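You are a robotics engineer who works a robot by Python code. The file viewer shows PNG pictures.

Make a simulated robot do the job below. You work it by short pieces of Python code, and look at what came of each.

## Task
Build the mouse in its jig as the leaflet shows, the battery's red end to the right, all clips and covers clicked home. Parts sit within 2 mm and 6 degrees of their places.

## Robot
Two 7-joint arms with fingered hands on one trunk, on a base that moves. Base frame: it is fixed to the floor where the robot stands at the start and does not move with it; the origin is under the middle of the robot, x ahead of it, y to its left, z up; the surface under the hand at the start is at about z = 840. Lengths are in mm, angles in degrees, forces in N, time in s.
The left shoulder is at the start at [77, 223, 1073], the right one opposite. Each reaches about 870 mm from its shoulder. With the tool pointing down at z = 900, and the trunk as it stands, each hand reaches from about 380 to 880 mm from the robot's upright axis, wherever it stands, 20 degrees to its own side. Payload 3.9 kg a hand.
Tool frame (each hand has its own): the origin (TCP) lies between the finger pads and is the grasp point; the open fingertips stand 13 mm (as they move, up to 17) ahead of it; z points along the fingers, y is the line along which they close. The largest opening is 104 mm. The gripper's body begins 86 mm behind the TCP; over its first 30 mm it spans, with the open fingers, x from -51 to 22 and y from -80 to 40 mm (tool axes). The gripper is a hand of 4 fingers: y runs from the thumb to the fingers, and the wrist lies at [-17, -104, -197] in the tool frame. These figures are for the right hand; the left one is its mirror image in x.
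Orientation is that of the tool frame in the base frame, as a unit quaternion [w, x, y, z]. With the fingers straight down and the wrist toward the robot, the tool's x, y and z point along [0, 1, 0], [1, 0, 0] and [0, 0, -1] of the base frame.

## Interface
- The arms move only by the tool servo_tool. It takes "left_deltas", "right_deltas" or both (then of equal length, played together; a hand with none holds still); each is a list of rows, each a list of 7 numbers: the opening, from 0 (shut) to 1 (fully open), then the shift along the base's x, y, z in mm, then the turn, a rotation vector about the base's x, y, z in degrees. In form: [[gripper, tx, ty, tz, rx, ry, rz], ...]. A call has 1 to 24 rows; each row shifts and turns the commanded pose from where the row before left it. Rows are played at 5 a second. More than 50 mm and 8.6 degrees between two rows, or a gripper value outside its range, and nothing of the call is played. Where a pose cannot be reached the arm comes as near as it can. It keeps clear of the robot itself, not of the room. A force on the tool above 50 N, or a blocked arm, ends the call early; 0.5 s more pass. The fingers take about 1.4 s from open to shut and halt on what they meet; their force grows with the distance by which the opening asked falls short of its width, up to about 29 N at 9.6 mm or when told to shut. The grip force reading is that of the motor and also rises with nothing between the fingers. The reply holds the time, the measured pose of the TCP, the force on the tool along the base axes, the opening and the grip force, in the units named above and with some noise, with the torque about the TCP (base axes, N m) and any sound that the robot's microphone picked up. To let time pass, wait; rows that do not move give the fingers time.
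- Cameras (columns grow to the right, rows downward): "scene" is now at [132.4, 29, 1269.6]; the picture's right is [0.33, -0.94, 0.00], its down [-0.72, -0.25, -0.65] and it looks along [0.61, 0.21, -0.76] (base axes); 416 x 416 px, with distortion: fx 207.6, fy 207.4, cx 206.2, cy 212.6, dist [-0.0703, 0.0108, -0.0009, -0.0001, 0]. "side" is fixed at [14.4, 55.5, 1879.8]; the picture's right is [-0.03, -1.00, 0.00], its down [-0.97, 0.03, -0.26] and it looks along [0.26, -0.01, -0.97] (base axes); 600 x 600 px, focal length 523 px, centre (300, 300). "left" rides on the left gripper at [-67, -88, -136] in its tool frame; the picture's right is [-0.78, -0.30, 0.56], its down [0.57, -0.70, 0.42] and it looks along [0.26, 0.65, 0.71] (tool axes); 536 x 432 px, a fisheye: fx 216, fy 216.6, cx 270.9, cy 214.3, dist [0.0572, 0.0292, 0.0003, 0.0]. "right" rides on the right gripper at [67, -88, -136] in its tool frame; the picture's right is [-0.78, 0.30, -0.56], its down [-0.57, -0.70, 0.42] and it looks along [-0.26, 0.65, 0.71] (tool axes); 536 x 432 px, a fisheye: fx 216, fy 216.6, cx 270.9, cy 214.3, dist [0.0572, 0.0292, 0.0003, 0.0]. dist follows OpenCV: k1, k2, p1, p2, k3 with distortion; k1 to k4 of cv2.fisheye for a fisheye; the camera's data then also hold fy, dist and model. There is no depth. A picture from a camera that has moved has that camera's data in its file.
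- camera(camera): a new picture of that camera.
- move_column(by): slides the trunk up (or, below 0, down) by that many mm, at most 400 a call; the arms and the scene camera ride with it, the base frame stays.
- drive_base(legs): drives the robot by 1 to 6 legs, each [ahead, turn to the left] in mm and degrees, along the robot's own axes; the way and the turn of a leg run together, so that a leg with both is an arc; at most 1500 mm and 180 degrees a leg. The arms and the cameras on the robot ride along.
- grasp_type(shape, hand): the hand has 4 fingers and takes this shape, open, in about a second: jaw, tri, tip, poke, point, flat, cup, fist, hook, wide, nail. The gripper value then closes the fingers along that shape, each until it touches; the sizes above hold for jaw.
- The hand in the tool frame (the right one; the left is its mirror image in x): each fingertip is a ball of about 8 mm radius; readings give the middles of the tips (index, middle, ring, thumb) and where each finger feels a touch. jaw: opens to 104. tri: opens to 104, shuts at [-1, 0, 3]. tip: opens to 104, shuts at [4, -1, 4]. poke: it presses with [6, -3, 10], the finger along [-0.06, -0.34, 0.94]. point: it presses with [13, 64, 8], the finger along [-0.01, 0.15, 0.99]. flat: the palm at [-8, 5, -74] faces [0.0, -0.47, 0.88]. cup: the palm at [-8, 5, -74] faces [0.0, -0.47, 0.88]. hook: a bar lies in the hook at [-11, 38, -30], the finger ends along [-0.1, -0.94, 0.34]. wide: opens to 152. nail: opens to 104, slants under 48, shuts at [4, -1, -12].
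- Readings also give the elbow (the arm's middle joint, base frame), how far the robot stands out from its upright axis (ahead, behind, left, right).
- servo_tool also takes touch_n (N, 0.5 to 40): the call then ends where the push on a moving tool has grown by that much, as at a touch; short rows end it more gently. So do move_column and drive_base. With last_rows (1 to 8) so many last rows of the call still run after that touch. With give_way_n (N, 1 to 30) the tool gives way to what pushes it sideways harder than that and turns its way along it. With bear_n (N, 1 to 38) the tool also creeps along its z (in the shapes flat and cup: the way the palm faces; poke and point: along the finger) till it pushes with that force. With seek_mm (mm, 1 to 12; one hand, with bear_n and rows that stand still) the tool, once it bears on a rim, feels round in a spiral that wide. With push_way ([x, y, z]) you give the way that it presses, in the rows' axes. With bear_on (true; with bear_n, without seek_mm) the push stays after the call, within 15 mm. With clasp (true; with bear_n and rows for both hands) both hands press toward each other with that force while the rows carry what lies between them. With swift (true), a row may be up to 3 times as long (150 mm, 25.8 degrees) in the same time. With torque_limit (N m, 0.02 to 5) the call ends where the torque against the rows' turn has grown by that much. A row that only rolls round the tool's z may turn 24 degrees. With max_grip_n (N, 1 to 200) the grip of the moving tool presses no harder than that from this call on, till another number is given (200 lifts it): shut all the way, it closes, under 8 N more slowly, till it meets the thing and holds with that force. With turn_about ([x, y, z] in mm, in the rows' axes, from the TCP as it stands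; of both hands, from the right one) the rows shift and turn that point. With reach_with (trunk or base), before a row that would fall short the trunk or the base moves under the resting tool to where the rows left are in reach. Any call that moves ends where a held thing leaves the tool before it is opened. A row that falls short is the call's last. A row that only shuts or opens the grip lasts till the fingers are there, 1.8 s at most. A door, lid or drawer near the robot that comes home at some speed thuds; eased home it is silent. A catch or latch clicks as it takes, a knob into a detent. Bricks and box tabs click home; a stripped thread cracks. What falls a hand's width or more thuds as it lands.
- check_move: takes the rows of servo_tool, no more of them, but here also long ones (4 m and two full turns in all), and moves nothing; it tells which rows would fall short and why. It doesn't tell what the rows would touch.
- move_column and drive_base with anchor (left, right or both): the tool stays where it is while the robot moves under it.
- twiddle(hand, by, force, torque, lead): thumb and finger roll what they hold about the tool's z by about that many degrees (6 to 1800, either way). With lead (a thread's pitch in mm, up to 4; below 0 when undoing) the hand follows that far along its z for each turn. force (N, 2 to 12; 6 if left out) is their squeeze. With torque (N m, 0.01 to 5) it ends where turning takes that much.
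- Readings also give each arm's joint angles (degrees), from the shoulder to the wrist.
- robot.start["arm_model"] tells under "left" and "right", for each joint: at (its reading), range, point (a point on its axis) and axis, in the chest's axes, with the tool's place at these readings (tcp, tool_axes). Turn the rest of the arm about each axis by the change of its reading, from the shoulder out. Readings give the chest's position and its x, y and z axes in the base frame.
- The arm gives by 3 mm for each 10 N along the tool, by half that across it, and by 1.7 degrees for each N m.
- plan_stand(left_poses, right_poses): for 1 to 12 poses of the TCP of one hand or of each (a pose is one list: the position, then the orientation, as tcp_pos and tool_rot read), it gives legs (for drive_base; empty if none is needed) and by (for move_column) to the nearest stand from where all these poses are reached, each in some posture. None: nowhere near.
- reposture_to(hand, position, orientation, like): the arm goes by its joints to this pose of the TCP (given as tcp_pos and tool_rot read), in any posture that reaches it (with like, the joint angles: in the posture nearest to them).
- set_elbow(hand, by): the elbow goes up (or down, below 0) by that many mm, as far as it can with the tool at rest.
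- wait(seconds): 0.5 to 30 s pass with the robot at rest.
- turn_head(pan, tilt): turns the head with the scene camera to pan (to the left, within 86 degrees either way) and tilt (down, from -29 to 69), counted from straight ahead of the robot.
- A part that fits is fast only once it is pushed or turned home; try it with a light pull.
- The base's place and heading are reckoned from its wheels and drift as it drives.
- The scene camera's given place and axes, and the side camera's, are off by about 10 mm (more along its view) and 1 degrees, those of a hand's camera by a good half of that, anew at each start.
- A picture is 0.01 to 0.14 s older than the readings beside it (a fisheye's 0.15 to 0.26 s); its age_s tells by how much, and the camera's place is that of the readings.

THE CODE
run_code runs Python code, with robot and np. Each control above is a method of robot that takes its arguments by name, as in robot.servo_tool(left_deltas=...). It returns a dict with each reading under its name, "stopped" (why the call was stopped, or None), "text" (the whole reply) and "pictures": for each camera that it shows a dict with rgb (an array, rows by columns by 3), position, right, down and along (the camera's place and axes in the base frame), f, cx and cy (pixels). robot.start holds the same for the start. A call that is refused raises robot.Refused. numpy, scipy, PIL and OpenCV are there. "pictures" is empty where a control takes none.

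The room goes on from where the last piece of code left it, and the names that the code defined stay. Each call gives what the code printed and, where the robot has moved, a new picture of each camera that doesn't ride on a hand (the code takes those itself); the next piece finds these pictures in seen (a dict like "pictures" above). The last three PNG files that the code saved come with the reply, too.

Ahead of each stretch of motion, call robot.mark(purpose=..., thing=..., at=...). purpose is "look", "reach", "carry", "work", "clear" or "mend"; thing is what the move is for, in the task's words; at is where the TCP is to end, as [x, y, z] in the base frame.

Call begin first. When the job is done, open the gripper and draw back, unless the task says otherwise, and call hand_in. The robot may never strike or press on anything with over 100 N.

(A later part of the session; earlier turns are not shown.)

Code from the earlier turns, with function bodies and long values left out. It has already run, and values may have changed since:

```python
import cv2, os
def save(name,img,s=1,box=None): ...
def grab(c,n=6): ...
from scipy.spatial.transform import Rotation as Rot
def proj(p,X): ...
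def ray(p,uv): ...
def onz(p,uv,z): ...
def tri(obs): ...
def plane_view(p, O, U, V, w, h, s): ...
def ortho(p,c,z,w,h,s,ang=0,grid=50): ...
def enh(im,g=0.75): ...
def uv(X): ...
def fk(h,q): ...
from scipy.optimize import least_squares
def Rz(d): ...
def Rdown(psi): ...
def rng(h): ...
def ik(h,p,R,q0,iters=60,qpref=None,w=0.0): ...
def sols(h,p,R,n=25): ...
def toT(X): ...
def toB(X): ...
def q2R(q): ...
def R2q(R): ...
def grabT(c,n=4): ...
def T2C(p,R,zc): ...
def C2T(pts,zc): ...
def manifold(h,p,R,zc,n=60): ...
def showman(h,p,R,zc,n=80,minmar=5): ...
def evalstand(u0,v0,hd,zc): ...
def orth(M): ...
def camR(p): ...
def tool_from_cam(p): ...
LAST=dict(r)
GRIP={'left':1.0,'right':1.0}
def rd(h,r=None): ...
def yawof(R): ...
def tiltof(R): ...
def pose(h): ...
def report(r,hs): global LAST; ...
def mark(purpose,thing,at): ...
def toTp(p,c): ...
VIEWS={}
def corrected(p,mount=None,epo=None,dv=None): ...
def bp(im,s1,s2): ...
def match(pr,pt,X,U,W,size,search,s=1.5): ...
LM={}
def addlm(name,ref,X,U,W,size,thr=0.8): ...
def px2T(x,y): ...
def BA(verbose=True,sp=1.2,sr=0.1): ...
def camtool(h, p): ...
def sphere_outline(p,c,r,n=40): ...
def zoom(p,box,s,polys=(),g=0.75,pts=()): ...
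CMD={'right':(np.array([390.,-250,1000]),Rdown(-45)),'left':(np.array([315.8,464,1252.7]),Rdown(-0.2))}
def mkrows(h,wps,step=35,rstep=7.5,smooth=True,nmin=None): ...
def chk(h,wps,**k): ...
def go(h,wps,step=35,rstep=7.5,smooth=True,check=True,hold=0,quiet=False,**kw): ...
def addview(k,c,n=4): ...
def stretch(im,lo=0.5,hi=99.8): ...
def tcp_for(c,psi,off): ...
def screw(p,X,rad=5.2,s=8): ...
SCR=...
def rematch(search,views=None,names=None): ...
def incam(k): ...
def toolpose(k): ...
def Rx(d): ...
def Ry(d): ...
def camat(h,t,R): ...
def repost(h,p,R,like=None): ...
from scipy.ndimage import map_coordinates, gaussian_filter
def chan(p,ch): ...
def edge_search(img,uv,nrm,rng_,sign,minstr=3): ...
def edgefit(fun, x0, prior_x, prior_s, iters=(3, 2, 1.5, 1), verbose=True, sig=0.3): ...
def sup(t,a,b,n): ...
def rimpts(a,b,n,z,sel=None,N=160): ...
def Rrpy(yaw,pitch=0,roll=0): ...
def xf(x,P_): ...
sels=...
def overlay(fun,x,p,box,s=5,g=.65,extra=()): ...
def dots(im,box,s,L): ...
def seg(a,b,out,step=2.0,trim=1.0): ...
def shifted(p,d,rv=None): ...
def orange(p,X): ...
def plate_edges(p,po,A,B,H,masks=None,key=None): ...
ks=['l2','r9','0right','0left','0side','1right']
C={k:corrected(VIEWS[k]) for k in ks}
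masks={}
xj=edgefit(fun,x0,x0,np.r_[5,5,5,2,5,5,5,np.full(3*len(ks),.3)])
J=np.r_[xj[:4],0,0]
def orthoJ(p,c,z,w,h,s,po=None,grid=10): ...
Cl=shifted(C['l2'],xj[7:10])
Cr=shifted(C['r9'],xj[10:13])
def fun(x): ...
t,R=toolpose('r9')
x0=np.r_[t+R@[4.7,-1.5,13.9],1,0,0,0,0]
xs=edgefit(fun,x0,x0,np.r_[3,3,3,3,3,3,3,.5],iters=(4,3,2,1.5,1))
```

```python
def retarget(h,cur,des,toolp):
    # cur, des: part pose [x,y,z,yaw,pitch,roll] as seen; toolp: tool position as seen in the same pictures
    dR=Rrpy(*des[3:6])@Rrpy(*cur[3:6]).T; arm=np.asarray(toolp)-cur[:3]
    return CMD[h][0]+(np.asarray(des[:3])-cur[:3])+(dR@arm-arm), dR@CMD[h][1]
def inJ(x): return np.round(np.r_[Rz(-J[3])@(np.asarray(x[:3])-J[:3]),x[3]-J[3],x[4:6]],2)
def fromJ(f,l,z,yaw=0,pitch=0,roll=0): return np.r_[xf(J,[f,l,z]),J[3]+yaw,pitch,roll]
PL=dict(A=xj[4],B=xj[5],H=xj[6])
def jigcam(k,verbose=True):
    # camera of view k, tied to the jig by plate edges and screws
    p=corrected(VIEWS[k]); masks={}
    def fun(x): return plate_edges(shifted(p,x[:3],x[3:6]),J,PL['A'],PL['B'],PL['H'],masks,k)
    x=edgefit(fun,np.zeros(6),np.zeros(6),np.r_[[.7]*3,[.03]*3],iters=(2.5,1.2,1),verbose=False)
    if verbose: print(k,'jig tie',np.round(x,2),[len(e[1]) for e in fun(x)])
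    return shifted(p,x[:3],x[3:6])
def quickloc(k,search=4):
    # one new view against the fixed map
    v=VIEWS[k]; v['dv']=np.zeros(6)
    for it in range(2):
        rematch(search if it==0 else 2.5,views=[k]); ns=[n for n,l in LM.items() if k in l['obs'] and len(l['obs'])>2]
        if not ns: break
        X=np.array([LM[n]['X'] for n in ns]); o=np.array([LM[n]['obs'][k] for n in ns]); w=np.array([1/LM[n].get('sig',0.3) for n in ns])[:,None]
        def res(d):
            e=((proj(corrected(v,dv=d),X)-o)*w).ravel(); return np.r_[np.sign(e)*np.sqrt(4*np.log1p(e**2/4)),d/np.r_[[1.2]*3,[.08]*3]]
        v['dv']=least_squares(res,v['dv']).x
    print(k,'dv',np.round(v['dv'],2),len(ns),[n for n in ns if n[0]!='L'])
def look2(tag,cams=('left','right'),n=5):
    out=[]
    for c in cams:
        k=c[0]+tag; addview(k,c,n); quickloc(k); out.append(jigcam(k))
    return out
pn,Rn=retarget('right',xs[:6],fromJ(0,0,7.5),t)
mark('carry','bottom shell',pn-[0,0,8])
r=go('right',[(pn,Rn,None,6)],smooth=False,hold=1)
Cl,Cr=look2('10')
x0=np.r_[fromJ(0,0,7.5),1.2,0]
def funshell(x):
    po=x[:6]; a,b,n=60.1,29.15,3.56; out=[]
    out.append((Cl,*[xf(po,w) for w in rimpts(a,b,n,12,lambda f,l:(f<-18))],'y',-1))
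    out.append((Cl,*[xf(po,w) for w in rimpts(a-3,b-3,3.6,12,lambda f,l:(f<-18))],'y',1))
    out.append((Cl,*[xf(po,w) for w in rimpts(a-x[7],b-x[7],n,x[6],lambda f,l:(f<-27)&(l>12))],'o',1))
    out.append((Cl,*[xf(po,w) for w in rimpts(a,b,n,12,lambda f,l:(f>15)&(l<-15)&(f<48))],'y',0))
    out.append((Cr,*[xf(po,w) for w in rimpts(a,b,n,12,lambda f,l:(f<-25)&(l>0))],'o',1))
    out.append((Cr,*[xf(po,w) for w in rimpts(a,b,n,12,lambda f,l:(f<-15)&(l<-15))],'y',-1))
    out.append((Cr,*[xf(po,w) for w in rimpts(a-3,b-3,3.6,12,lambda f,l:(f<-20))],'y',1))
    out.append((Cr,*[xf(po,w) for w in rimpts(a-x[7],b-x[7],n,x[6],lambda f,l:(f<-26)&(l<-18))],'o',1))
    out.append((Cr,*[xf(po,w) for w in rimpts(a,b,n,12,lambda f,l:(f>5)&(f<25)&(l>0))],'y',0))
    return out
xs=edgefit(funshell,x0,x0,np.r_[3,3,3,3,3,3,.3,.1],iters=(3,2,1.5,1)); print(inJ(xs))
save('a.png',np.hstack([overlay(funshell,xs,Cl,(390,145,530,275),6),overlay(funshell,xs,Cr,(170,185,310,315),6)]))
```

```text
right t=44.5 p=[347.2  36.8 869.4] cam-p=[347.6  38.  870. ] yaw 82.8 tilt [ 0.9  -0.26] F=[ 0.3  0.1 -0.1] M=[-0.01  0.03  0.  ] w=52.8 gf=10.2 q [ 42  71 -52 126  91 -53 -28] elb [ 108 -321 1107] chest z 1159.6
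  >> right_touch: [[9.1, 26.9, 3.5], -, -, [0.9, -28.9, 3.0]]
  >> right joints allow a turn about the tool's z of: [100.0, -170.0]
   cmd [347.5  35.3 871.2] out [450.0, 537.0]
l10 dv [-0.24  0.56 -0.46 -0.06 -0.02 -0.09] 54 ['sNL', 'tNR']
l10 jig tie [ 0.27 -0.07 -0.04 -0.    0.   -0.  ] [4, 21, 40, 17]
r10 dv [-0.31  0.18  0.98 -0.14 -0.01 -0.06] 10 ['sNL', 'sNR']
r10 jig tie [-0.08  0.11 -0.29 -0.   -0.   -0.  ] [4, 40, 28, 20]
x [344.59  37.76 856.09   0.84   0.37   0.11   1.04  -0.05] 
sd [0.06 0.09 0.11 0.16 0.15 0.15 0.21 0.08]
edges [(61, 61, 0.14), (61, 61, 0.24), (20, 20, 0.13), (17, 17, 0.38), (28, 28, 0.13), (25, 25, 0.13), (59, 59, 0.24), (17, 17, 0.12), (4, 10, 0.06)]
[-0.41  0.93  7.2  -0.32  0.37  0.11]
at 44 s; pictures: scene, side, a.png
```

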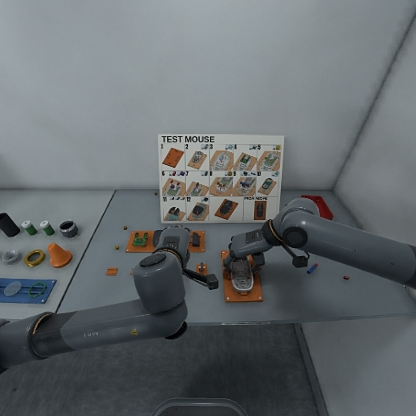

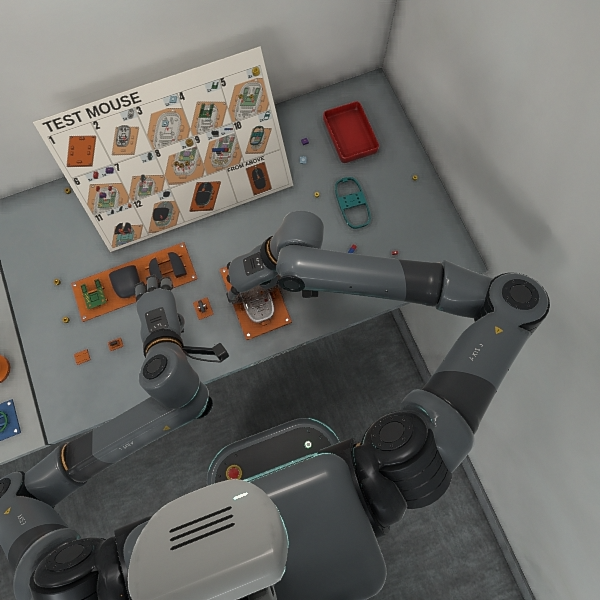

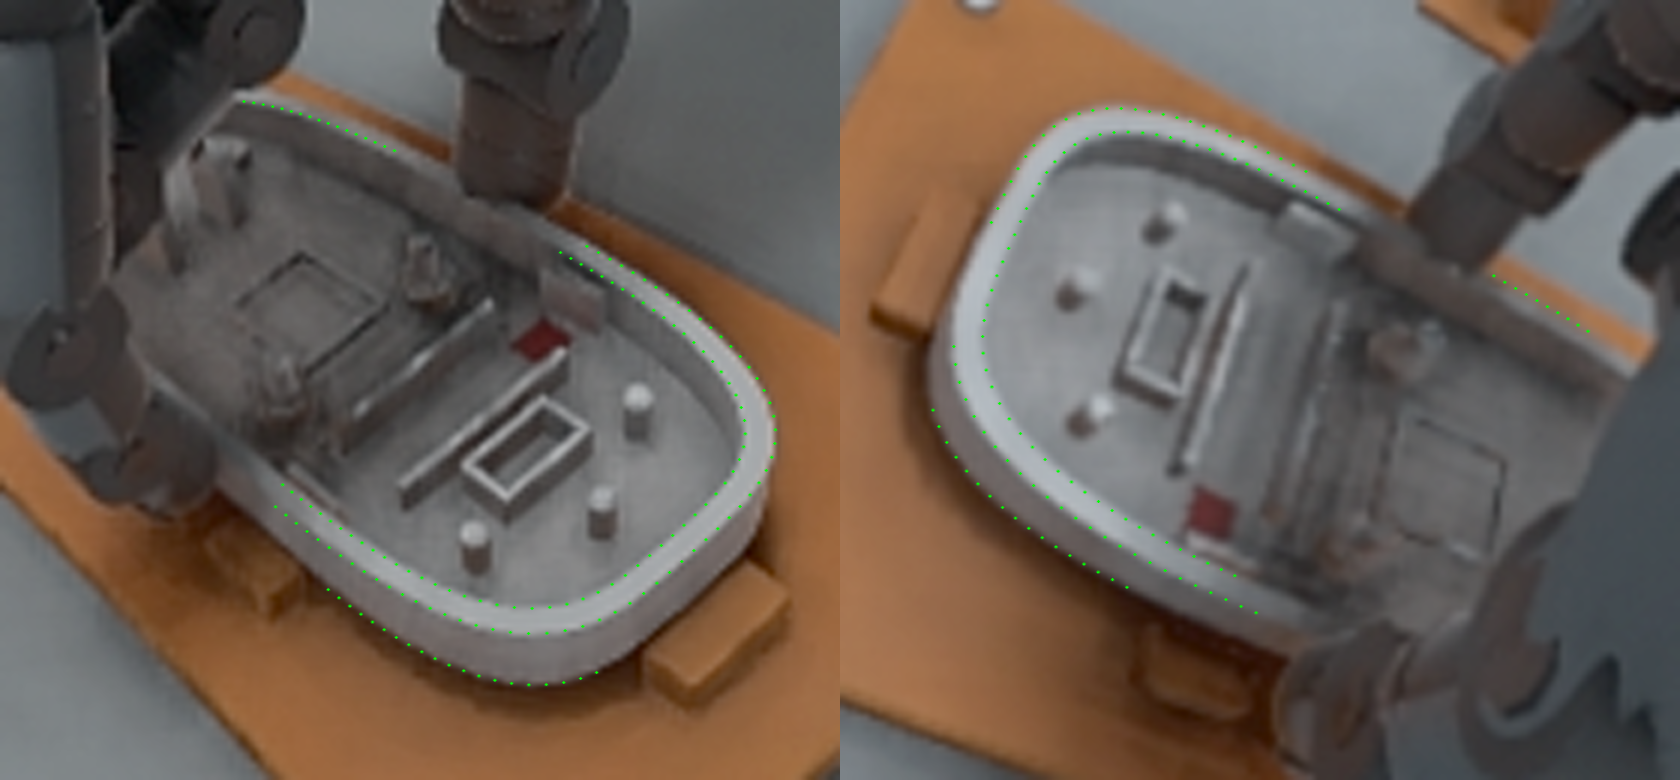

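```python
t,_=toolpose('r10')
pn,Rn=retarget('right',xs[:6],fromJ(0,0,6.5),t)
r=go('right',[(pn,Rn,None,2),(pn-[0,0,12],None,None,1.5)],smooth=False,touch_n=3)
Cl,Cr=look2('11')
x0=np.r_[fromJ(0,0,0),1.1,0]
xs=edgefit(funshell,x0,x0,np.r_[3,3,3,3,3,3,.3,.1],iters=(4,3,2,1.5,1)); print(inJ(xs))
save('a.png',np.hstack([overlay(funshell,xs,Cl,(390,145,530,275),6),overlay(funshell,xs,Cr,(170,185,310,315),6)]))
```

```text
right t=46.2 p=[348.9  35.  865.6] cam-p=[347.4  36.1 866.1] yaw 83.3 tilt [ 1.49 -0.23] F=[ 0.2  1.2 -0.2] M=[ 0.01 -0.06 -0.02] w=52.7 gf=9.8 q [ 42  71 -52 125  90 -53 -29] elb [ 104 -325 1106] chest z 1159.5
  >> right_touch: [[9.4, 26.8, 3.4], -, -, [1.1, -29.3, 3.3]]
  >> right joints allow a turn about the tool's z of: [100.0, -170.0]
  >> stopped in row 6 (right hand): the force on the tool changed by as much as was asked; the commanded pose now lies on the row's line, as far along as the tool got
  STOPPED: stopped in row 6 (right hand): the force on the tool changed by as much as was asked; the commanded pose now lies on the row's line, as far along as the tool got
   cmd [348.9  35.  865.6] out [450.0, 537.0]
l11 dv [ 1.43  1.03 -0.37 -0.01 -0.   -0.04] 55 ['sNL', 'tNR']
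l11 jig tie [ 0.18 -0.04  0.07 -0.    0.    0.  ] [6, 21, 40, 13]
r11 dv [ 1.35  0.95  0.35 -0.08  0.1  -0.06] 10 ['sNL', 'sNR']
r11 jig tie [-0.06  0.05  0.15 -0.   -0.    0.  ] [4, 40, 27, 20]
x [346.24  37.1  852.37   1.94  -1.7   -0.01   1.15  -0.  ] 
sd [0.06 0.08 0.1  0.15 0.15 0.15 0.21 0.08]
edges [(61, 61, 0.24), (61, 61, 0.25), (20, 20, 0.13), (17, 17, 0.23), (28, 28, 0.07), (25, 25, 0.12), (59, 59, 0.25), (17, 17, 0.12), (10, 10, 0.29)]
[ 1.22  0.24  3.48  0.78 -1.7  -0.01]
at 46 s; pictures: scene, side, a.png
```

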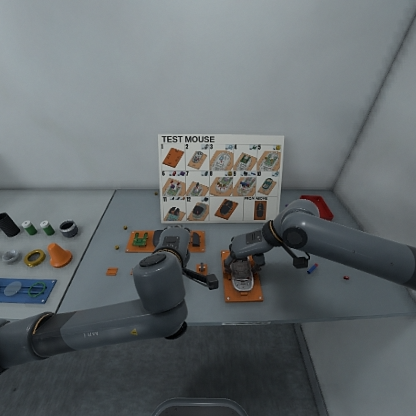

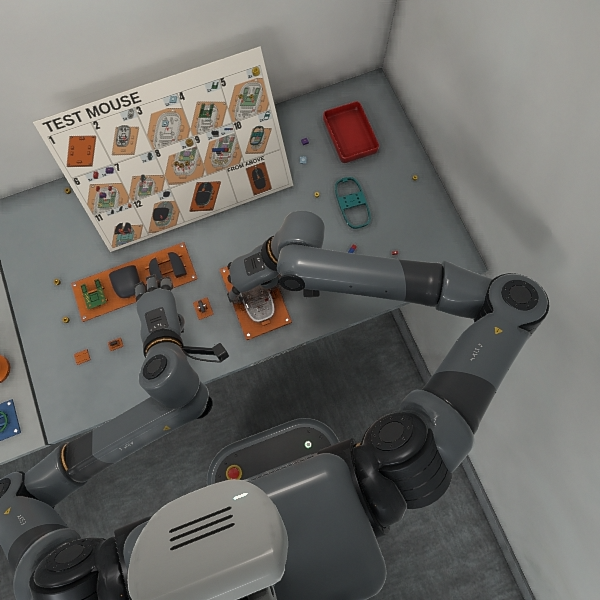

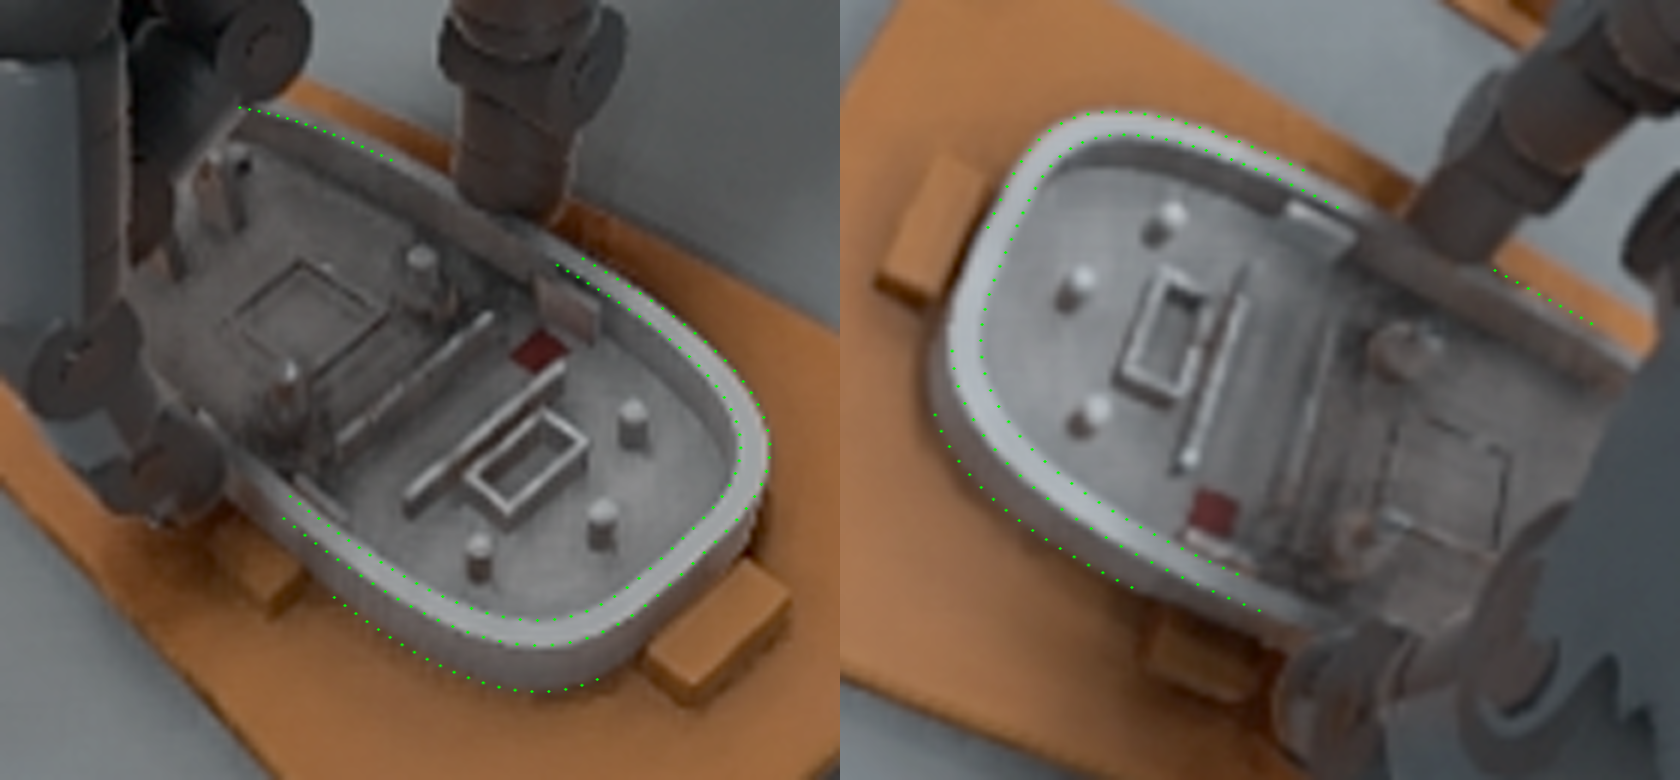

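```python
c,Rc=CMD['right']; Rn=Rz(-0.6)@Rc
r=go('right',[(c+[-1.4,-0.2,0.3],Rn,None,0.8),(c+[-1.4,-0.2,0.3],None,None),(c+[-1.4,-0.2,-6],None,None,1.0)],smooth=False,touch_n=4)
Cl,Cr=look2('12')
x0=np.r_[fromJ(0,0,1),1.1,0]
xs=edgefit(funshell,x0,x0,np.r_[3,3,3,3,3,3,.3,.1],iters=(4,3,2,1.5,1)); print(inJ(xs))
save('a.png',np.hstack([overlay(funshell,xs,Cl,(390,145,530,275),6),overlay(funshell,xs,Cr,(170,185,310,315),6)]))
```

```text
right t=48.4 p=[347.6  35.2 864.2] cam-p=[346.9  36.  865.8] yaw 82.6 tilt [ 1.36 -0.41] F=[1.  0.3 1.7] M=[-0.03  0.02  0.01] w=52.7 gf=10.0 q [ 42  71 -52 126  90 -52 -28] elb [ 101 -323 1106] chest z 1159.5
  >> right_touch: [[9.4, 27.6, 3.8], -, -, [1.1, -30.2, 3.3]]
  >> right joints allow a turn about the tool's z of: [100.0, -170.0]
  >> stopped in row 8 (right hand): the force on the tool changed by as much as was asked; the commanded pose now lies on the row's line, as far along as the tool got
  STOPPED: stopped in row 8 (right hand): the force on the tool changed by as much as was asked; the commanded pose now lies on the row's line, as far along as the tool got
   cmd [347.6  35.2 864.2] out [450.0, 538.0]
l12 dv [ 1.65  1.24 -0.58 -0.02  0.01 -0.04] 55 ['sNL', 'tNR']
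l12 jig tie [ 0.22 -0.09  0.03 -0.    0.    0.  ] [7, 21, 40, 13]
r12 dv [ 0.07  0.43 -0.19 -0.01  0.05 -0.1 ] 11 ['sNL', 'sNR']
r12 jig tie [-0.09  0.15 -0.05 -0.   -0.    0.  ] [3, 40, 25, 19]
x [345.01  36.54 853.15   0.38  -2.79  -0.52   1.07  -0.03] 
sd [0.06 0.1  0.14 0.18 0.2  0.15 0.21 0.08]
edges [(61, 61, 0.11), (61, 61, 0.19), (20, 20, 0.12), (13, 17, 0.2), (28, 28, 0.13), (25, 25, 0.12), (59, 59, 0.24), (17, 17, 0.15), (5, 10, 0.35)]
[-0.02 -0.3   4.25 -0.78 -2.79 -0.52]
at 48 s; pictures: scene, side, a.png
```

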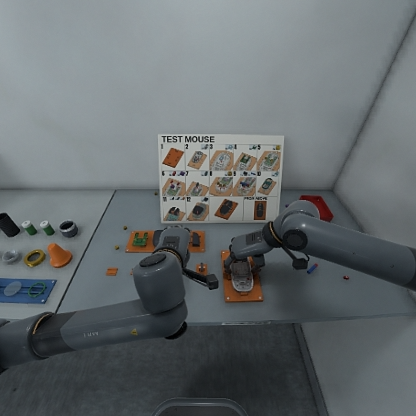

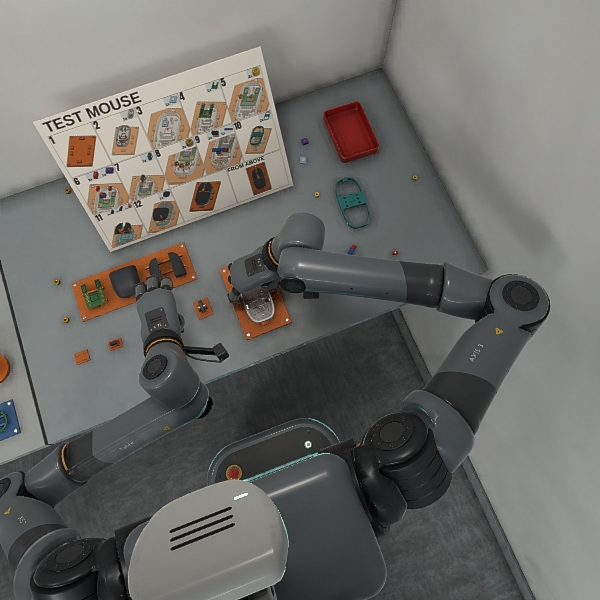

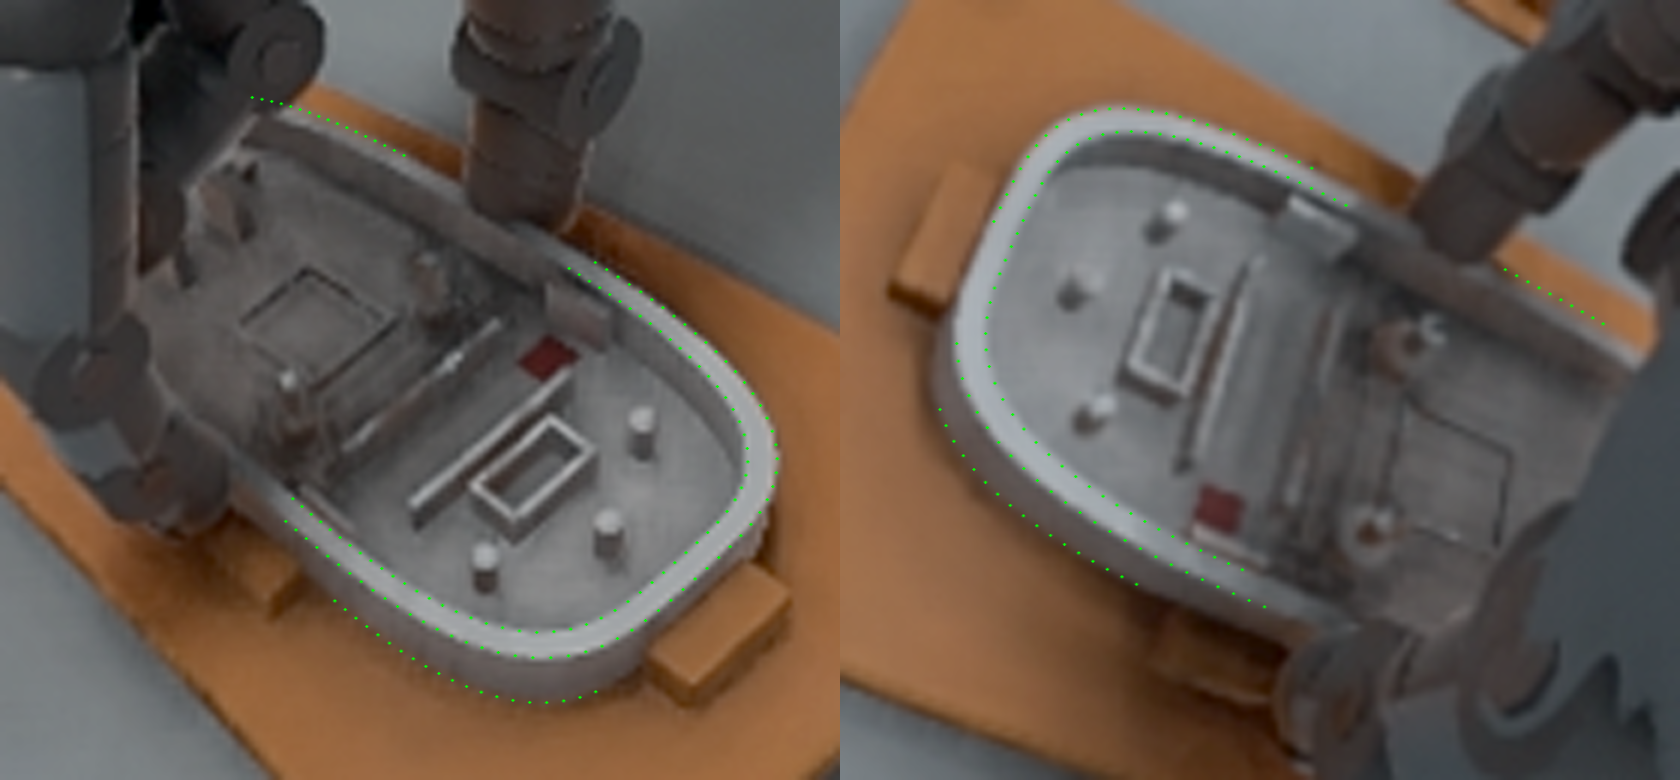

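```python
save('a.png',np.hstack([zoom(VIEWS[k],(385,140,475,230),6,g=.55) for k in ['l10','l11','l12']]))
s=grabT('scene',8); sd_=grabT('side',8)
save('b.png',np.hstack([zoom(s,(210,240,270,310),10,g=.6),zoom(sd_,(220,260,300,330),10,g=.6)]))
```

```text
at 48 s; pictures: a.png, b.png
```

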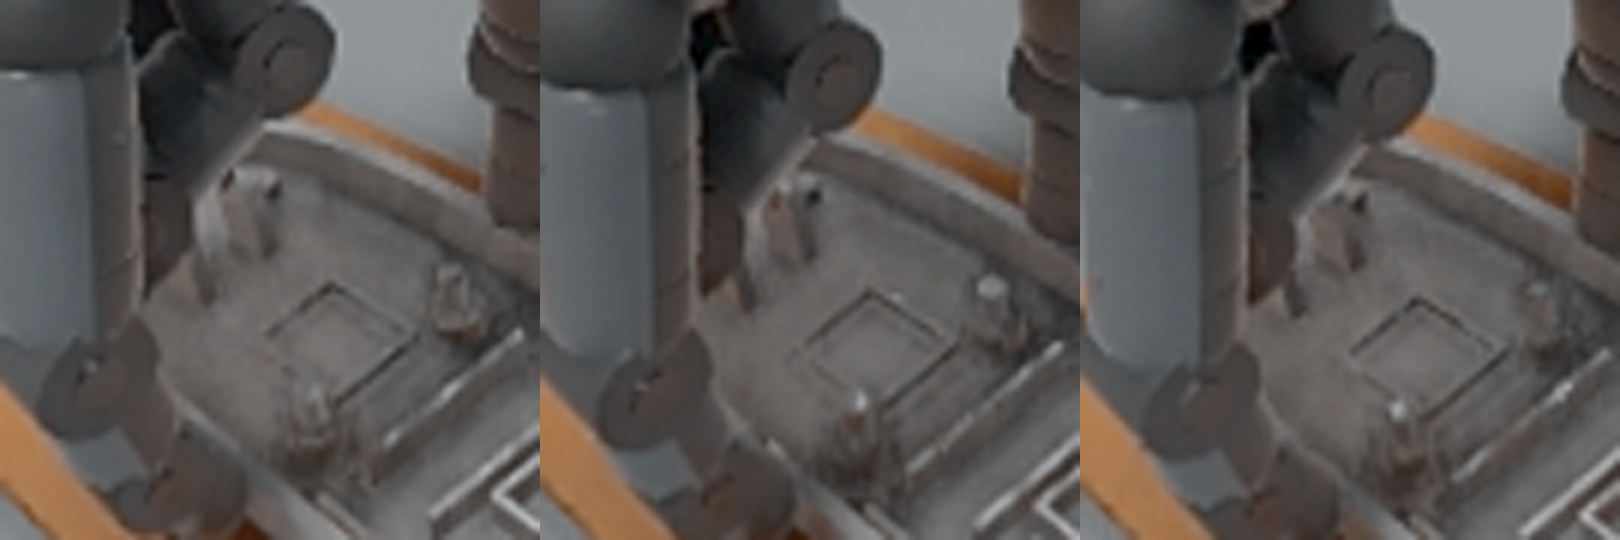

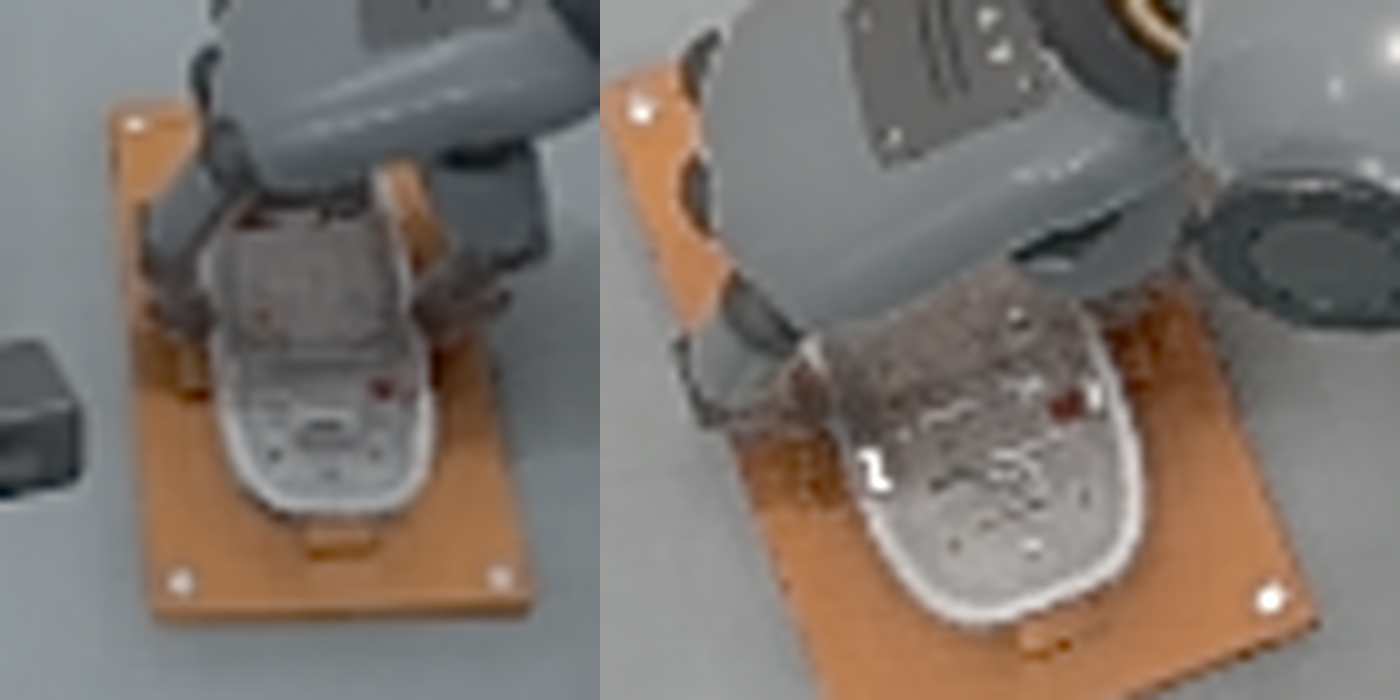

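```python
def funshell(x):
    po=x[:6]; a,b,n=60.1,29.15,3.56; out=[]
    out.append((Cl,*[xf(po,w) for w in rimpts(a,b,n,12,lambda f,l:(f<-18))],'y',-1))
    out.append((Cl,*[xf(po,w) for w in rimpts(a-3,b-3,3.6,12,lambda f,l:(f<-18))],'y',1))
    out.append((Cl,*[xf(po,w) for w in rimpts(a-x[7],b-x[7],n,x[6],lambda f,l:(f<-27)&(l>12))],'o',1))
    out.append((Cl,*[xf(po,w) for w in rimpts(a,b,n,12,lambda f,l:(f>15)&(l<-15)&(f<48))],'o',1))
    out.append((Cr,*[xf(po,w) for w in rimpts(a,b,n,12,lambda f,l:(f<-25)&(l>0))],'o',1))
    out.append((Cr,*[xf(po,w) for w in rimpts(a,b,n,12,lambda f,l:(f<-15)&(l<-15))],'y',-1))
    out.append((Cr,*[xf(po,w) for w in rimpts(a-3,b-3,3.6,12,lambda f,l:(f<-20))],'y',1))
    out.append((Cr,*[xf(po,w) for w in rimpts(a-x[7],b-x[7],n,x[6],lambda f,l:(f<-26)&(l<-18))],'o',1))
    out.append((Cr,*[xf(po,w) for w in rimpts(a,b,n,12,lambda f,l:(f>5)&(f<25)&(l>0))],'o',1))
    return out
for tag in ['10','11','12']:
    Cl,Cr=jigcam('l'+tag,False),jigcam('r'+tag,False)
    x0=np.r_[fromJ(0,0,{'10':7,'11':3,'12':2}[tag]),1.1,0]
    xs=edgefit(funshell,x0,x0,np.r_[3,3,3,3,3,3,.3,.1],iters=(2.5,2,1.5,1),verbose=False); print(tag,inJ(xs))
save('a.png',np.hstack([overlay(funshell,xs,Cl,(390,145,530,275),6),overlay(funshell,xs,Cr,(170,185,310,315),6)]))
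```

```text
10 [-0.05  0.29  8.18 -1.48 -0.94  0.29]
11 [ 1.57 -0.54  4.45 -0.65 -3.07  0.24]
12 [-0.1  -0.52  3.97 -1.12 -2.42 -0.63]
at 48 s; pictures: a.png
```

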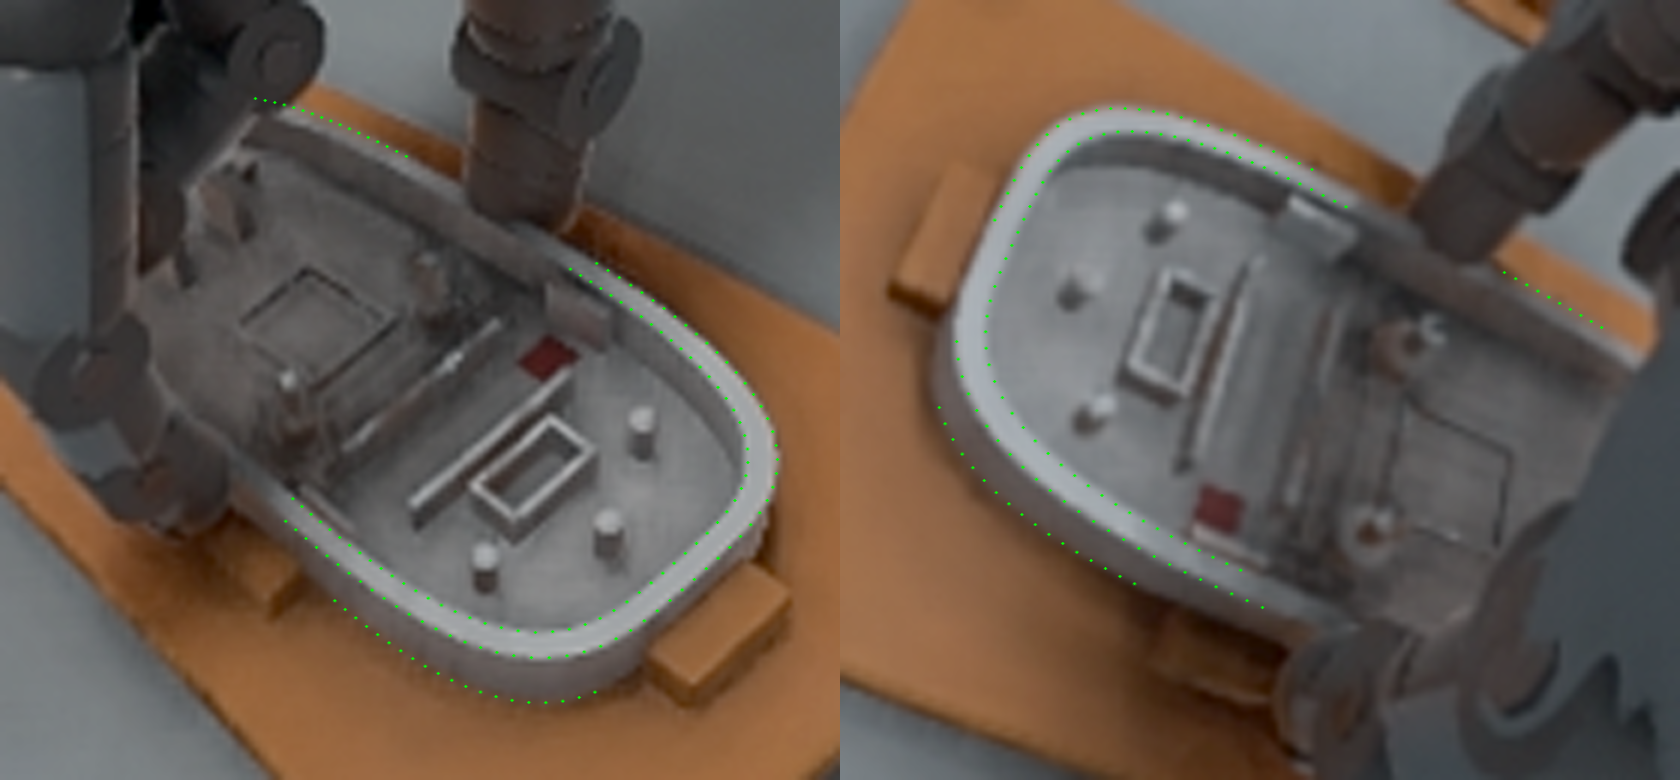

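```python
def zp(box,s,x,y,off=0): return (box[0]+(x-off+.5)/s-.5, box[1]+(y+.5)/s-.5)
def toJ(X): return (np.asarray(X)-J[:3])@Rz(J[3])
Cl0,Cr0=jigcam('l2',False),jigcam('r9',False)
save('a.png',np.hstack([zoom(Cl0,(485,230,530,270),16,g=.7),zoom(Cl0,(415,220,460,260),16,g=.5)]))
save('b.png',np.hstack([zoom(Cr,(170,205,215,245),16,g=.7),zoom(Cr0,(198,280,243,320),16,g=.5)]))
```

```text
at 48 s; pictures: a.png, b.png
```

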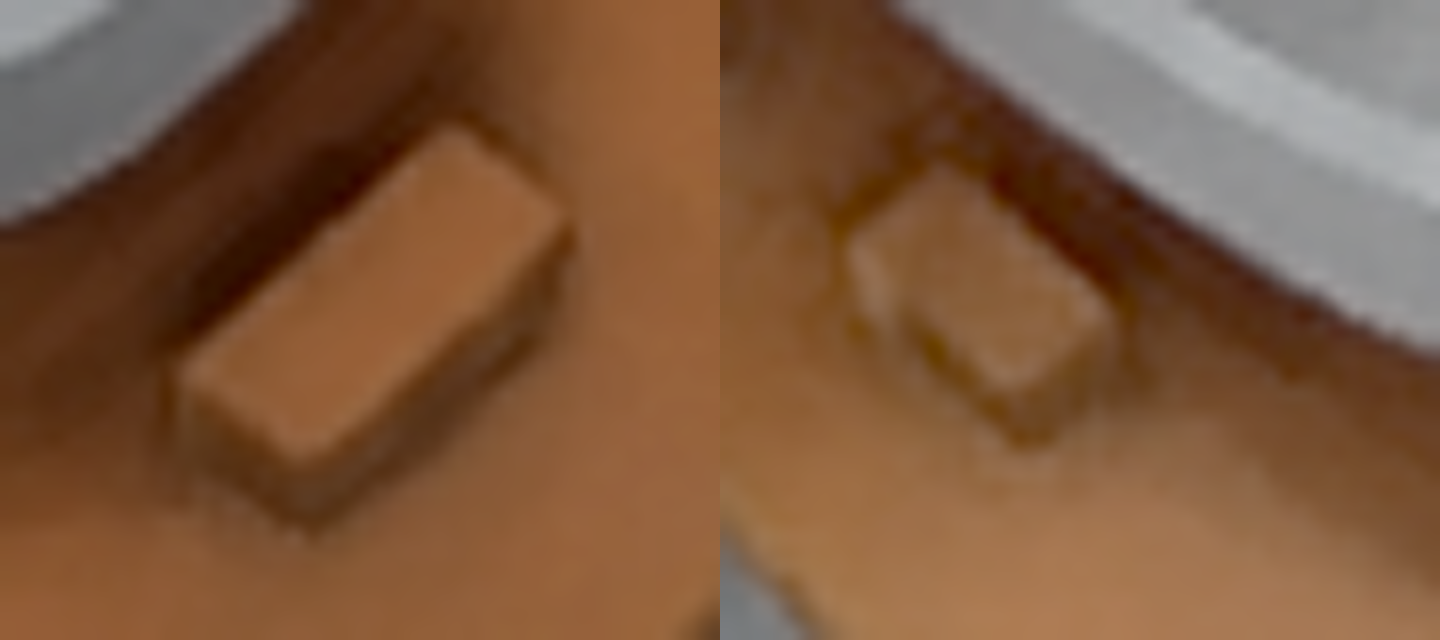

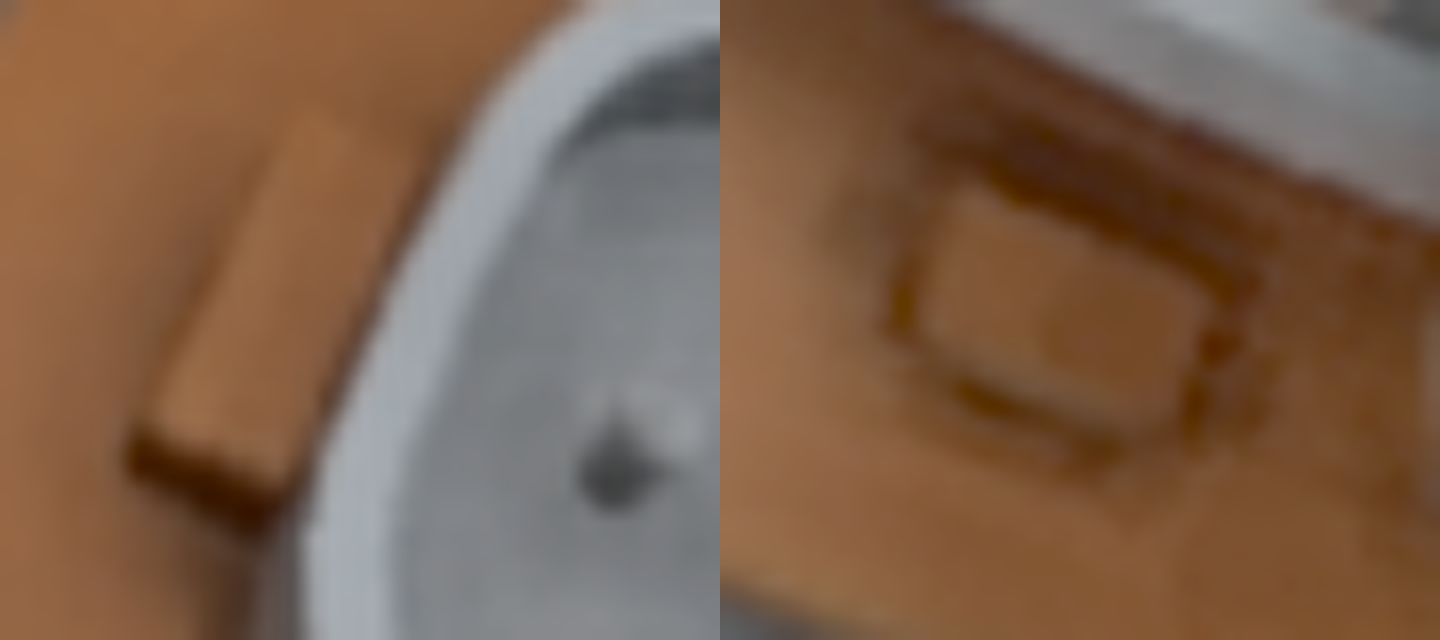

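```python
bl=(485,230,530,270); br=(170,205,215,245)
for nm,a,b in [('rear-right',(570,212),(148,422)),('front-right',(452,115),(278,490)),('rear-left',(300,468),(305,108)),('front-left',(178,375),(425,160))]:
    X,e=tri([(Cl0,zp(bl,16,*a)),(Cr,zp(br,16,*b))]); print(nm,np.round(toJ(X),1),e)
zt=J[2]+6.5
print('foot',[ (z,np.round(toJ(onz(Cl0,zp(bl,16,310,538),J[2]+z)),1)) for z in (0,1,2)])
b2=(415,220,460,260)
for q in [(945,160),(845,245),(1010,398),(1115,312)]: print('left rear',np.round(toJ(onz(Cl0,zp(b2,16,*q,720),zt)),1))
b3=(198,280,243,320)
for q in [(955,178),(915,340),(1165,445),(1220,292)]: print('right rear',np.round(toJ(onz(Cr0,zp(b3,16,*q,720),zt)),1))
```

```text
rear-right [-67.4  -8.5   7.8] [array([0.2, 0.1]), array([0.2, 0. ])]
front-right [-61.1  -8.7   8.3] [array([0.4, 0.2]), array([0.5, 0.1])]
rear-left [-67.4   8.7   7.6] [array([-0.1, -0.1]), array([-0.1, -0. ])]
front-left [-61.3   9.1   8. ] [array([0.3, 0.2]), array([0.3, 0. ])]
foot [(0, array([-67.6,   7.3,   0. ])), (1, array([-67.9,   7.8,   1. ])), (2, array([-68.2,   8.2,   2. ]))]
left rear [-8.2 29.   6.5]
left rear [-8.6 36.2  6.5]
left rear [-22.2  36.2   6.5]
left rear [-22.   29.1   6.5]
right rear [-22.8 -29.2   6.5]
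right rear [-22.1 -37.2   6.5]
right rear [ -8.8 -37.4   6.5]
right rear [ -8.3 -29.4   6.5]
at 48 s; pictures: none, as the robot has not moved
```

```python
c,Rc=CMD['right']
mark('clear','bottom shell',c+[0,0,40])
r=go('right',[(c+[0,0,0.5],None,0.55),(c+[0,0,0.5],None,0.66),(c+[0,0,0.5],None,0.66),(c+[0,0,12],None,0.66,6),(c+[0,-5,45],None,0.66,20)],smooth=False)
Cl,Cr=look2('13')
def funshell2(x):
    po=x[:6]; a,b,n=60.1,29.15,3.56; out=[]
    out.append((Cl,*[xf(po,w) for w in rimpts(a,b,n,12,lambda f,l:(f<-18)&(l>-10))],'y',-1))
    out.append((Cl,*[xf(po,w) for w in rimpts(a-3,b-3,3.6,12,lambda f,l:(f<25))],'y',1))
    out.append((Cl,*[xf(po,w) for w in rimpts(a,b,n,12,lambda f,l:(l<-15)&(f<48))],'o',1))
    out.append((Cr,*[xf(po,w) for w in rimpts(a,b,n,12,lambda f,l:(f<30)&(l>0))],'o',1))
    out.append((Cr,*[xf(po,w) for w in rimpts(a,b,n,12,lambda f,l:(f<5)&(l<-15))],'y',-1))
    out.append((Cr,*[xf(po,w) for w in rimpts(a-3,b-3,3.6,12,lambda f,l:(f<5))],'y',1))
    return out
x0=np.r_[fromJ(0,0,1)]
xs=edgefit(funshell2,x0,x0,np.r_[3,3,3,3,3,3],iters=(2.5,2,1.5,1)); print(inJ(xs))
save('a.png',np.hstack([overlay(funshell2,xs,Cl,(385,145,530,275),6),overlay(funshell2,xs,Cr,(170,195,310,325),6)]))
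```

```text
right t=50.9 p=[346.1  31.  910.9] cam-p=[345.7  32.6 911.4] yaw 82.6 tilt [ 1.45 -0.27] F=[-0.3 -0.3  0.4] M=[ 0.03 -0.    0.01] w=70.7 gf=0.2 q [ 44  74 -47 128  95 -56 -27] elb [  99 -330 1126] chest z 1159.6
  >> right joints allow a turn about the tool's z of: [160.0, -170.0]
   cmd [347.6  30.2 909.2] out [450.0, 544.0]
l13 dv [ 1.48  1.17 -0.29 -0.01 -0.   -0.04] 49 ['sNL', 'tNR']
l13 jig tie [-0.    0.06  0.16 -0.    0.   -0.  ] [21, 21, 40, 18]
r13 dv [ 0.59 -0.55 -0.64 -0.01  0.01 -0.05] 11 ['sNL', 'sNR']
r13 jig tie [-0.06  0.06 -0.18 -0.   -0.   -0.  ] [40, 38, 12]
x [344.95  37.02 850.15   0.61  -0.03   0.56] 
sd [0.06 0.04 0.07 0.1  0.12 0.13]
edges [(36, 36, 0.12), (105, 105, 0.13), (57, 57, 0.13), (56, 56, 0.12), (35, 35, 0.12), (85, 85, 0.25)]
[-0.07  0.18  1.26 -0.55 -0.03  0.56]
at 51 s; pictures: scene, side, a.png
```

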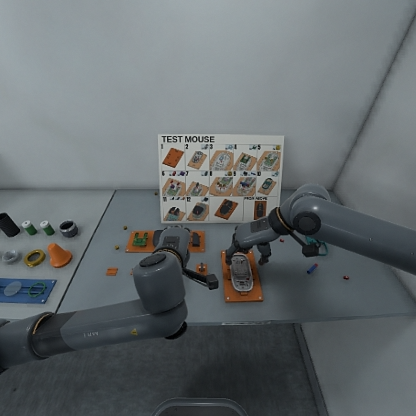

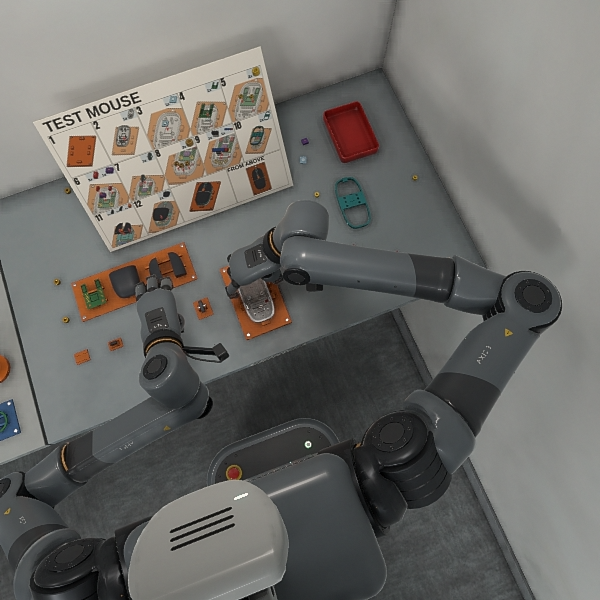

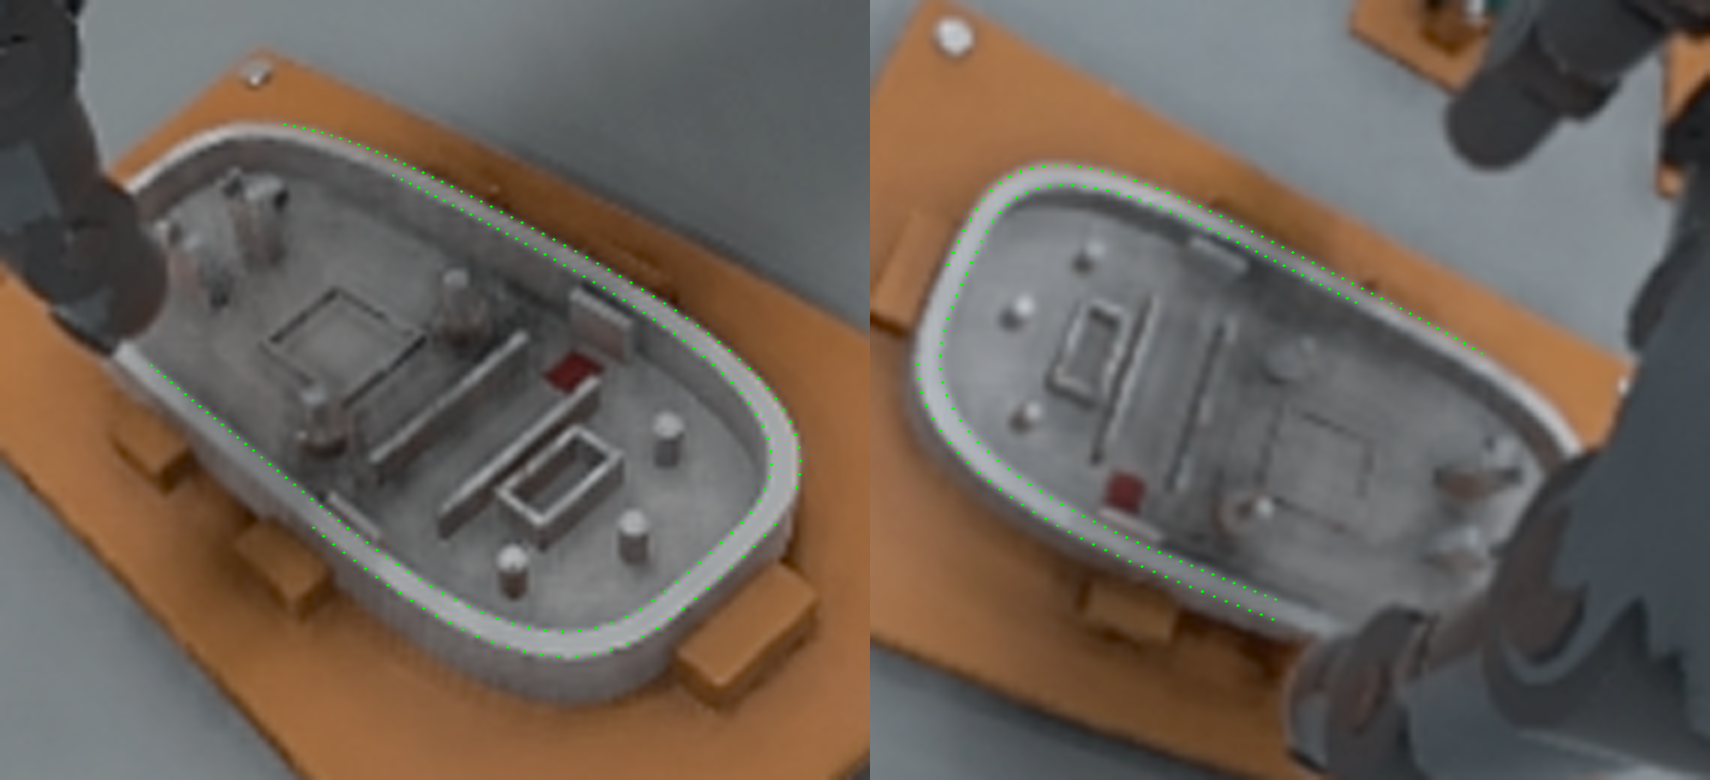

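```python
SH=xs.copy()
mark('reach','lens',[606,-172,870])
r=robot.grasp_type(shape='nail',hand='right'); report(r,['right']); GRIP['right']=1.0
wps=[([440,-90,935],35,0.55),([560,-165,910],-15,0.3),([604,-173,872],-28,0.25)]
r=go('right',wps,step=40,rstep=8.3)
print(r['right_fingertips'])
p=addview('r14','right',6); quickloc('r14'); p=corrected(VIEWS['r14'])
save('a.png',enh(p['rgb']),2)
ct=camtool('right',p)
save('b.png',zoom(p,(210,190,330,310),8,[(sphere_outline(ct,x,8),(0,255,0)) for x in LAST['right_fingertips'][::3]],0.6))
```

```text
right t=51.8 p=[346.2  30.9 911. ] cam-p=[345.8  32.6 911.5] yaw 82.6 tilt [ 1.42 -0.26] F=[-0.1 -0.4  0.2] M=[ 0.03 -0.01 -0.01] w=98.0 gf=0.0 q [ 44  74 -47 128  95 -56 -27] elb [  99 -328 1128] chest z 1159.6
right t=56.3 p=[ 603.9 -174.6  872.5] cam-p=[ 603.7 -173.4  873.1] yaw -27.8 tilt [-0.23 -0.31] F=[-0.2  0.6 -0.3] M=[-0.02 -0.02  0.01] w=26.1 gf=0.2 q [ 53  54 -57  79  40 -68  70] elb [ 174 -260 1086] chest z 1158.8
  >> right joints allow a turn about the tool's z of: [60.0, -90.0]
   cmd [ 604. -173.  872.] out [450.0, 478.0]
[[9.3, 19.7, -12.0], [-11.3, -4.0, -46.1], [-30.8, -7.1, -53.3], [1.5, -22.2, -13.1]]
r14 dv [ 0.47  0.84  0.07  0.04  0.03 -0.03] 5 ['lens', 'clipA', 'frplate2']
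at 56 s; pictures: scene, side, a.png, b.png
```

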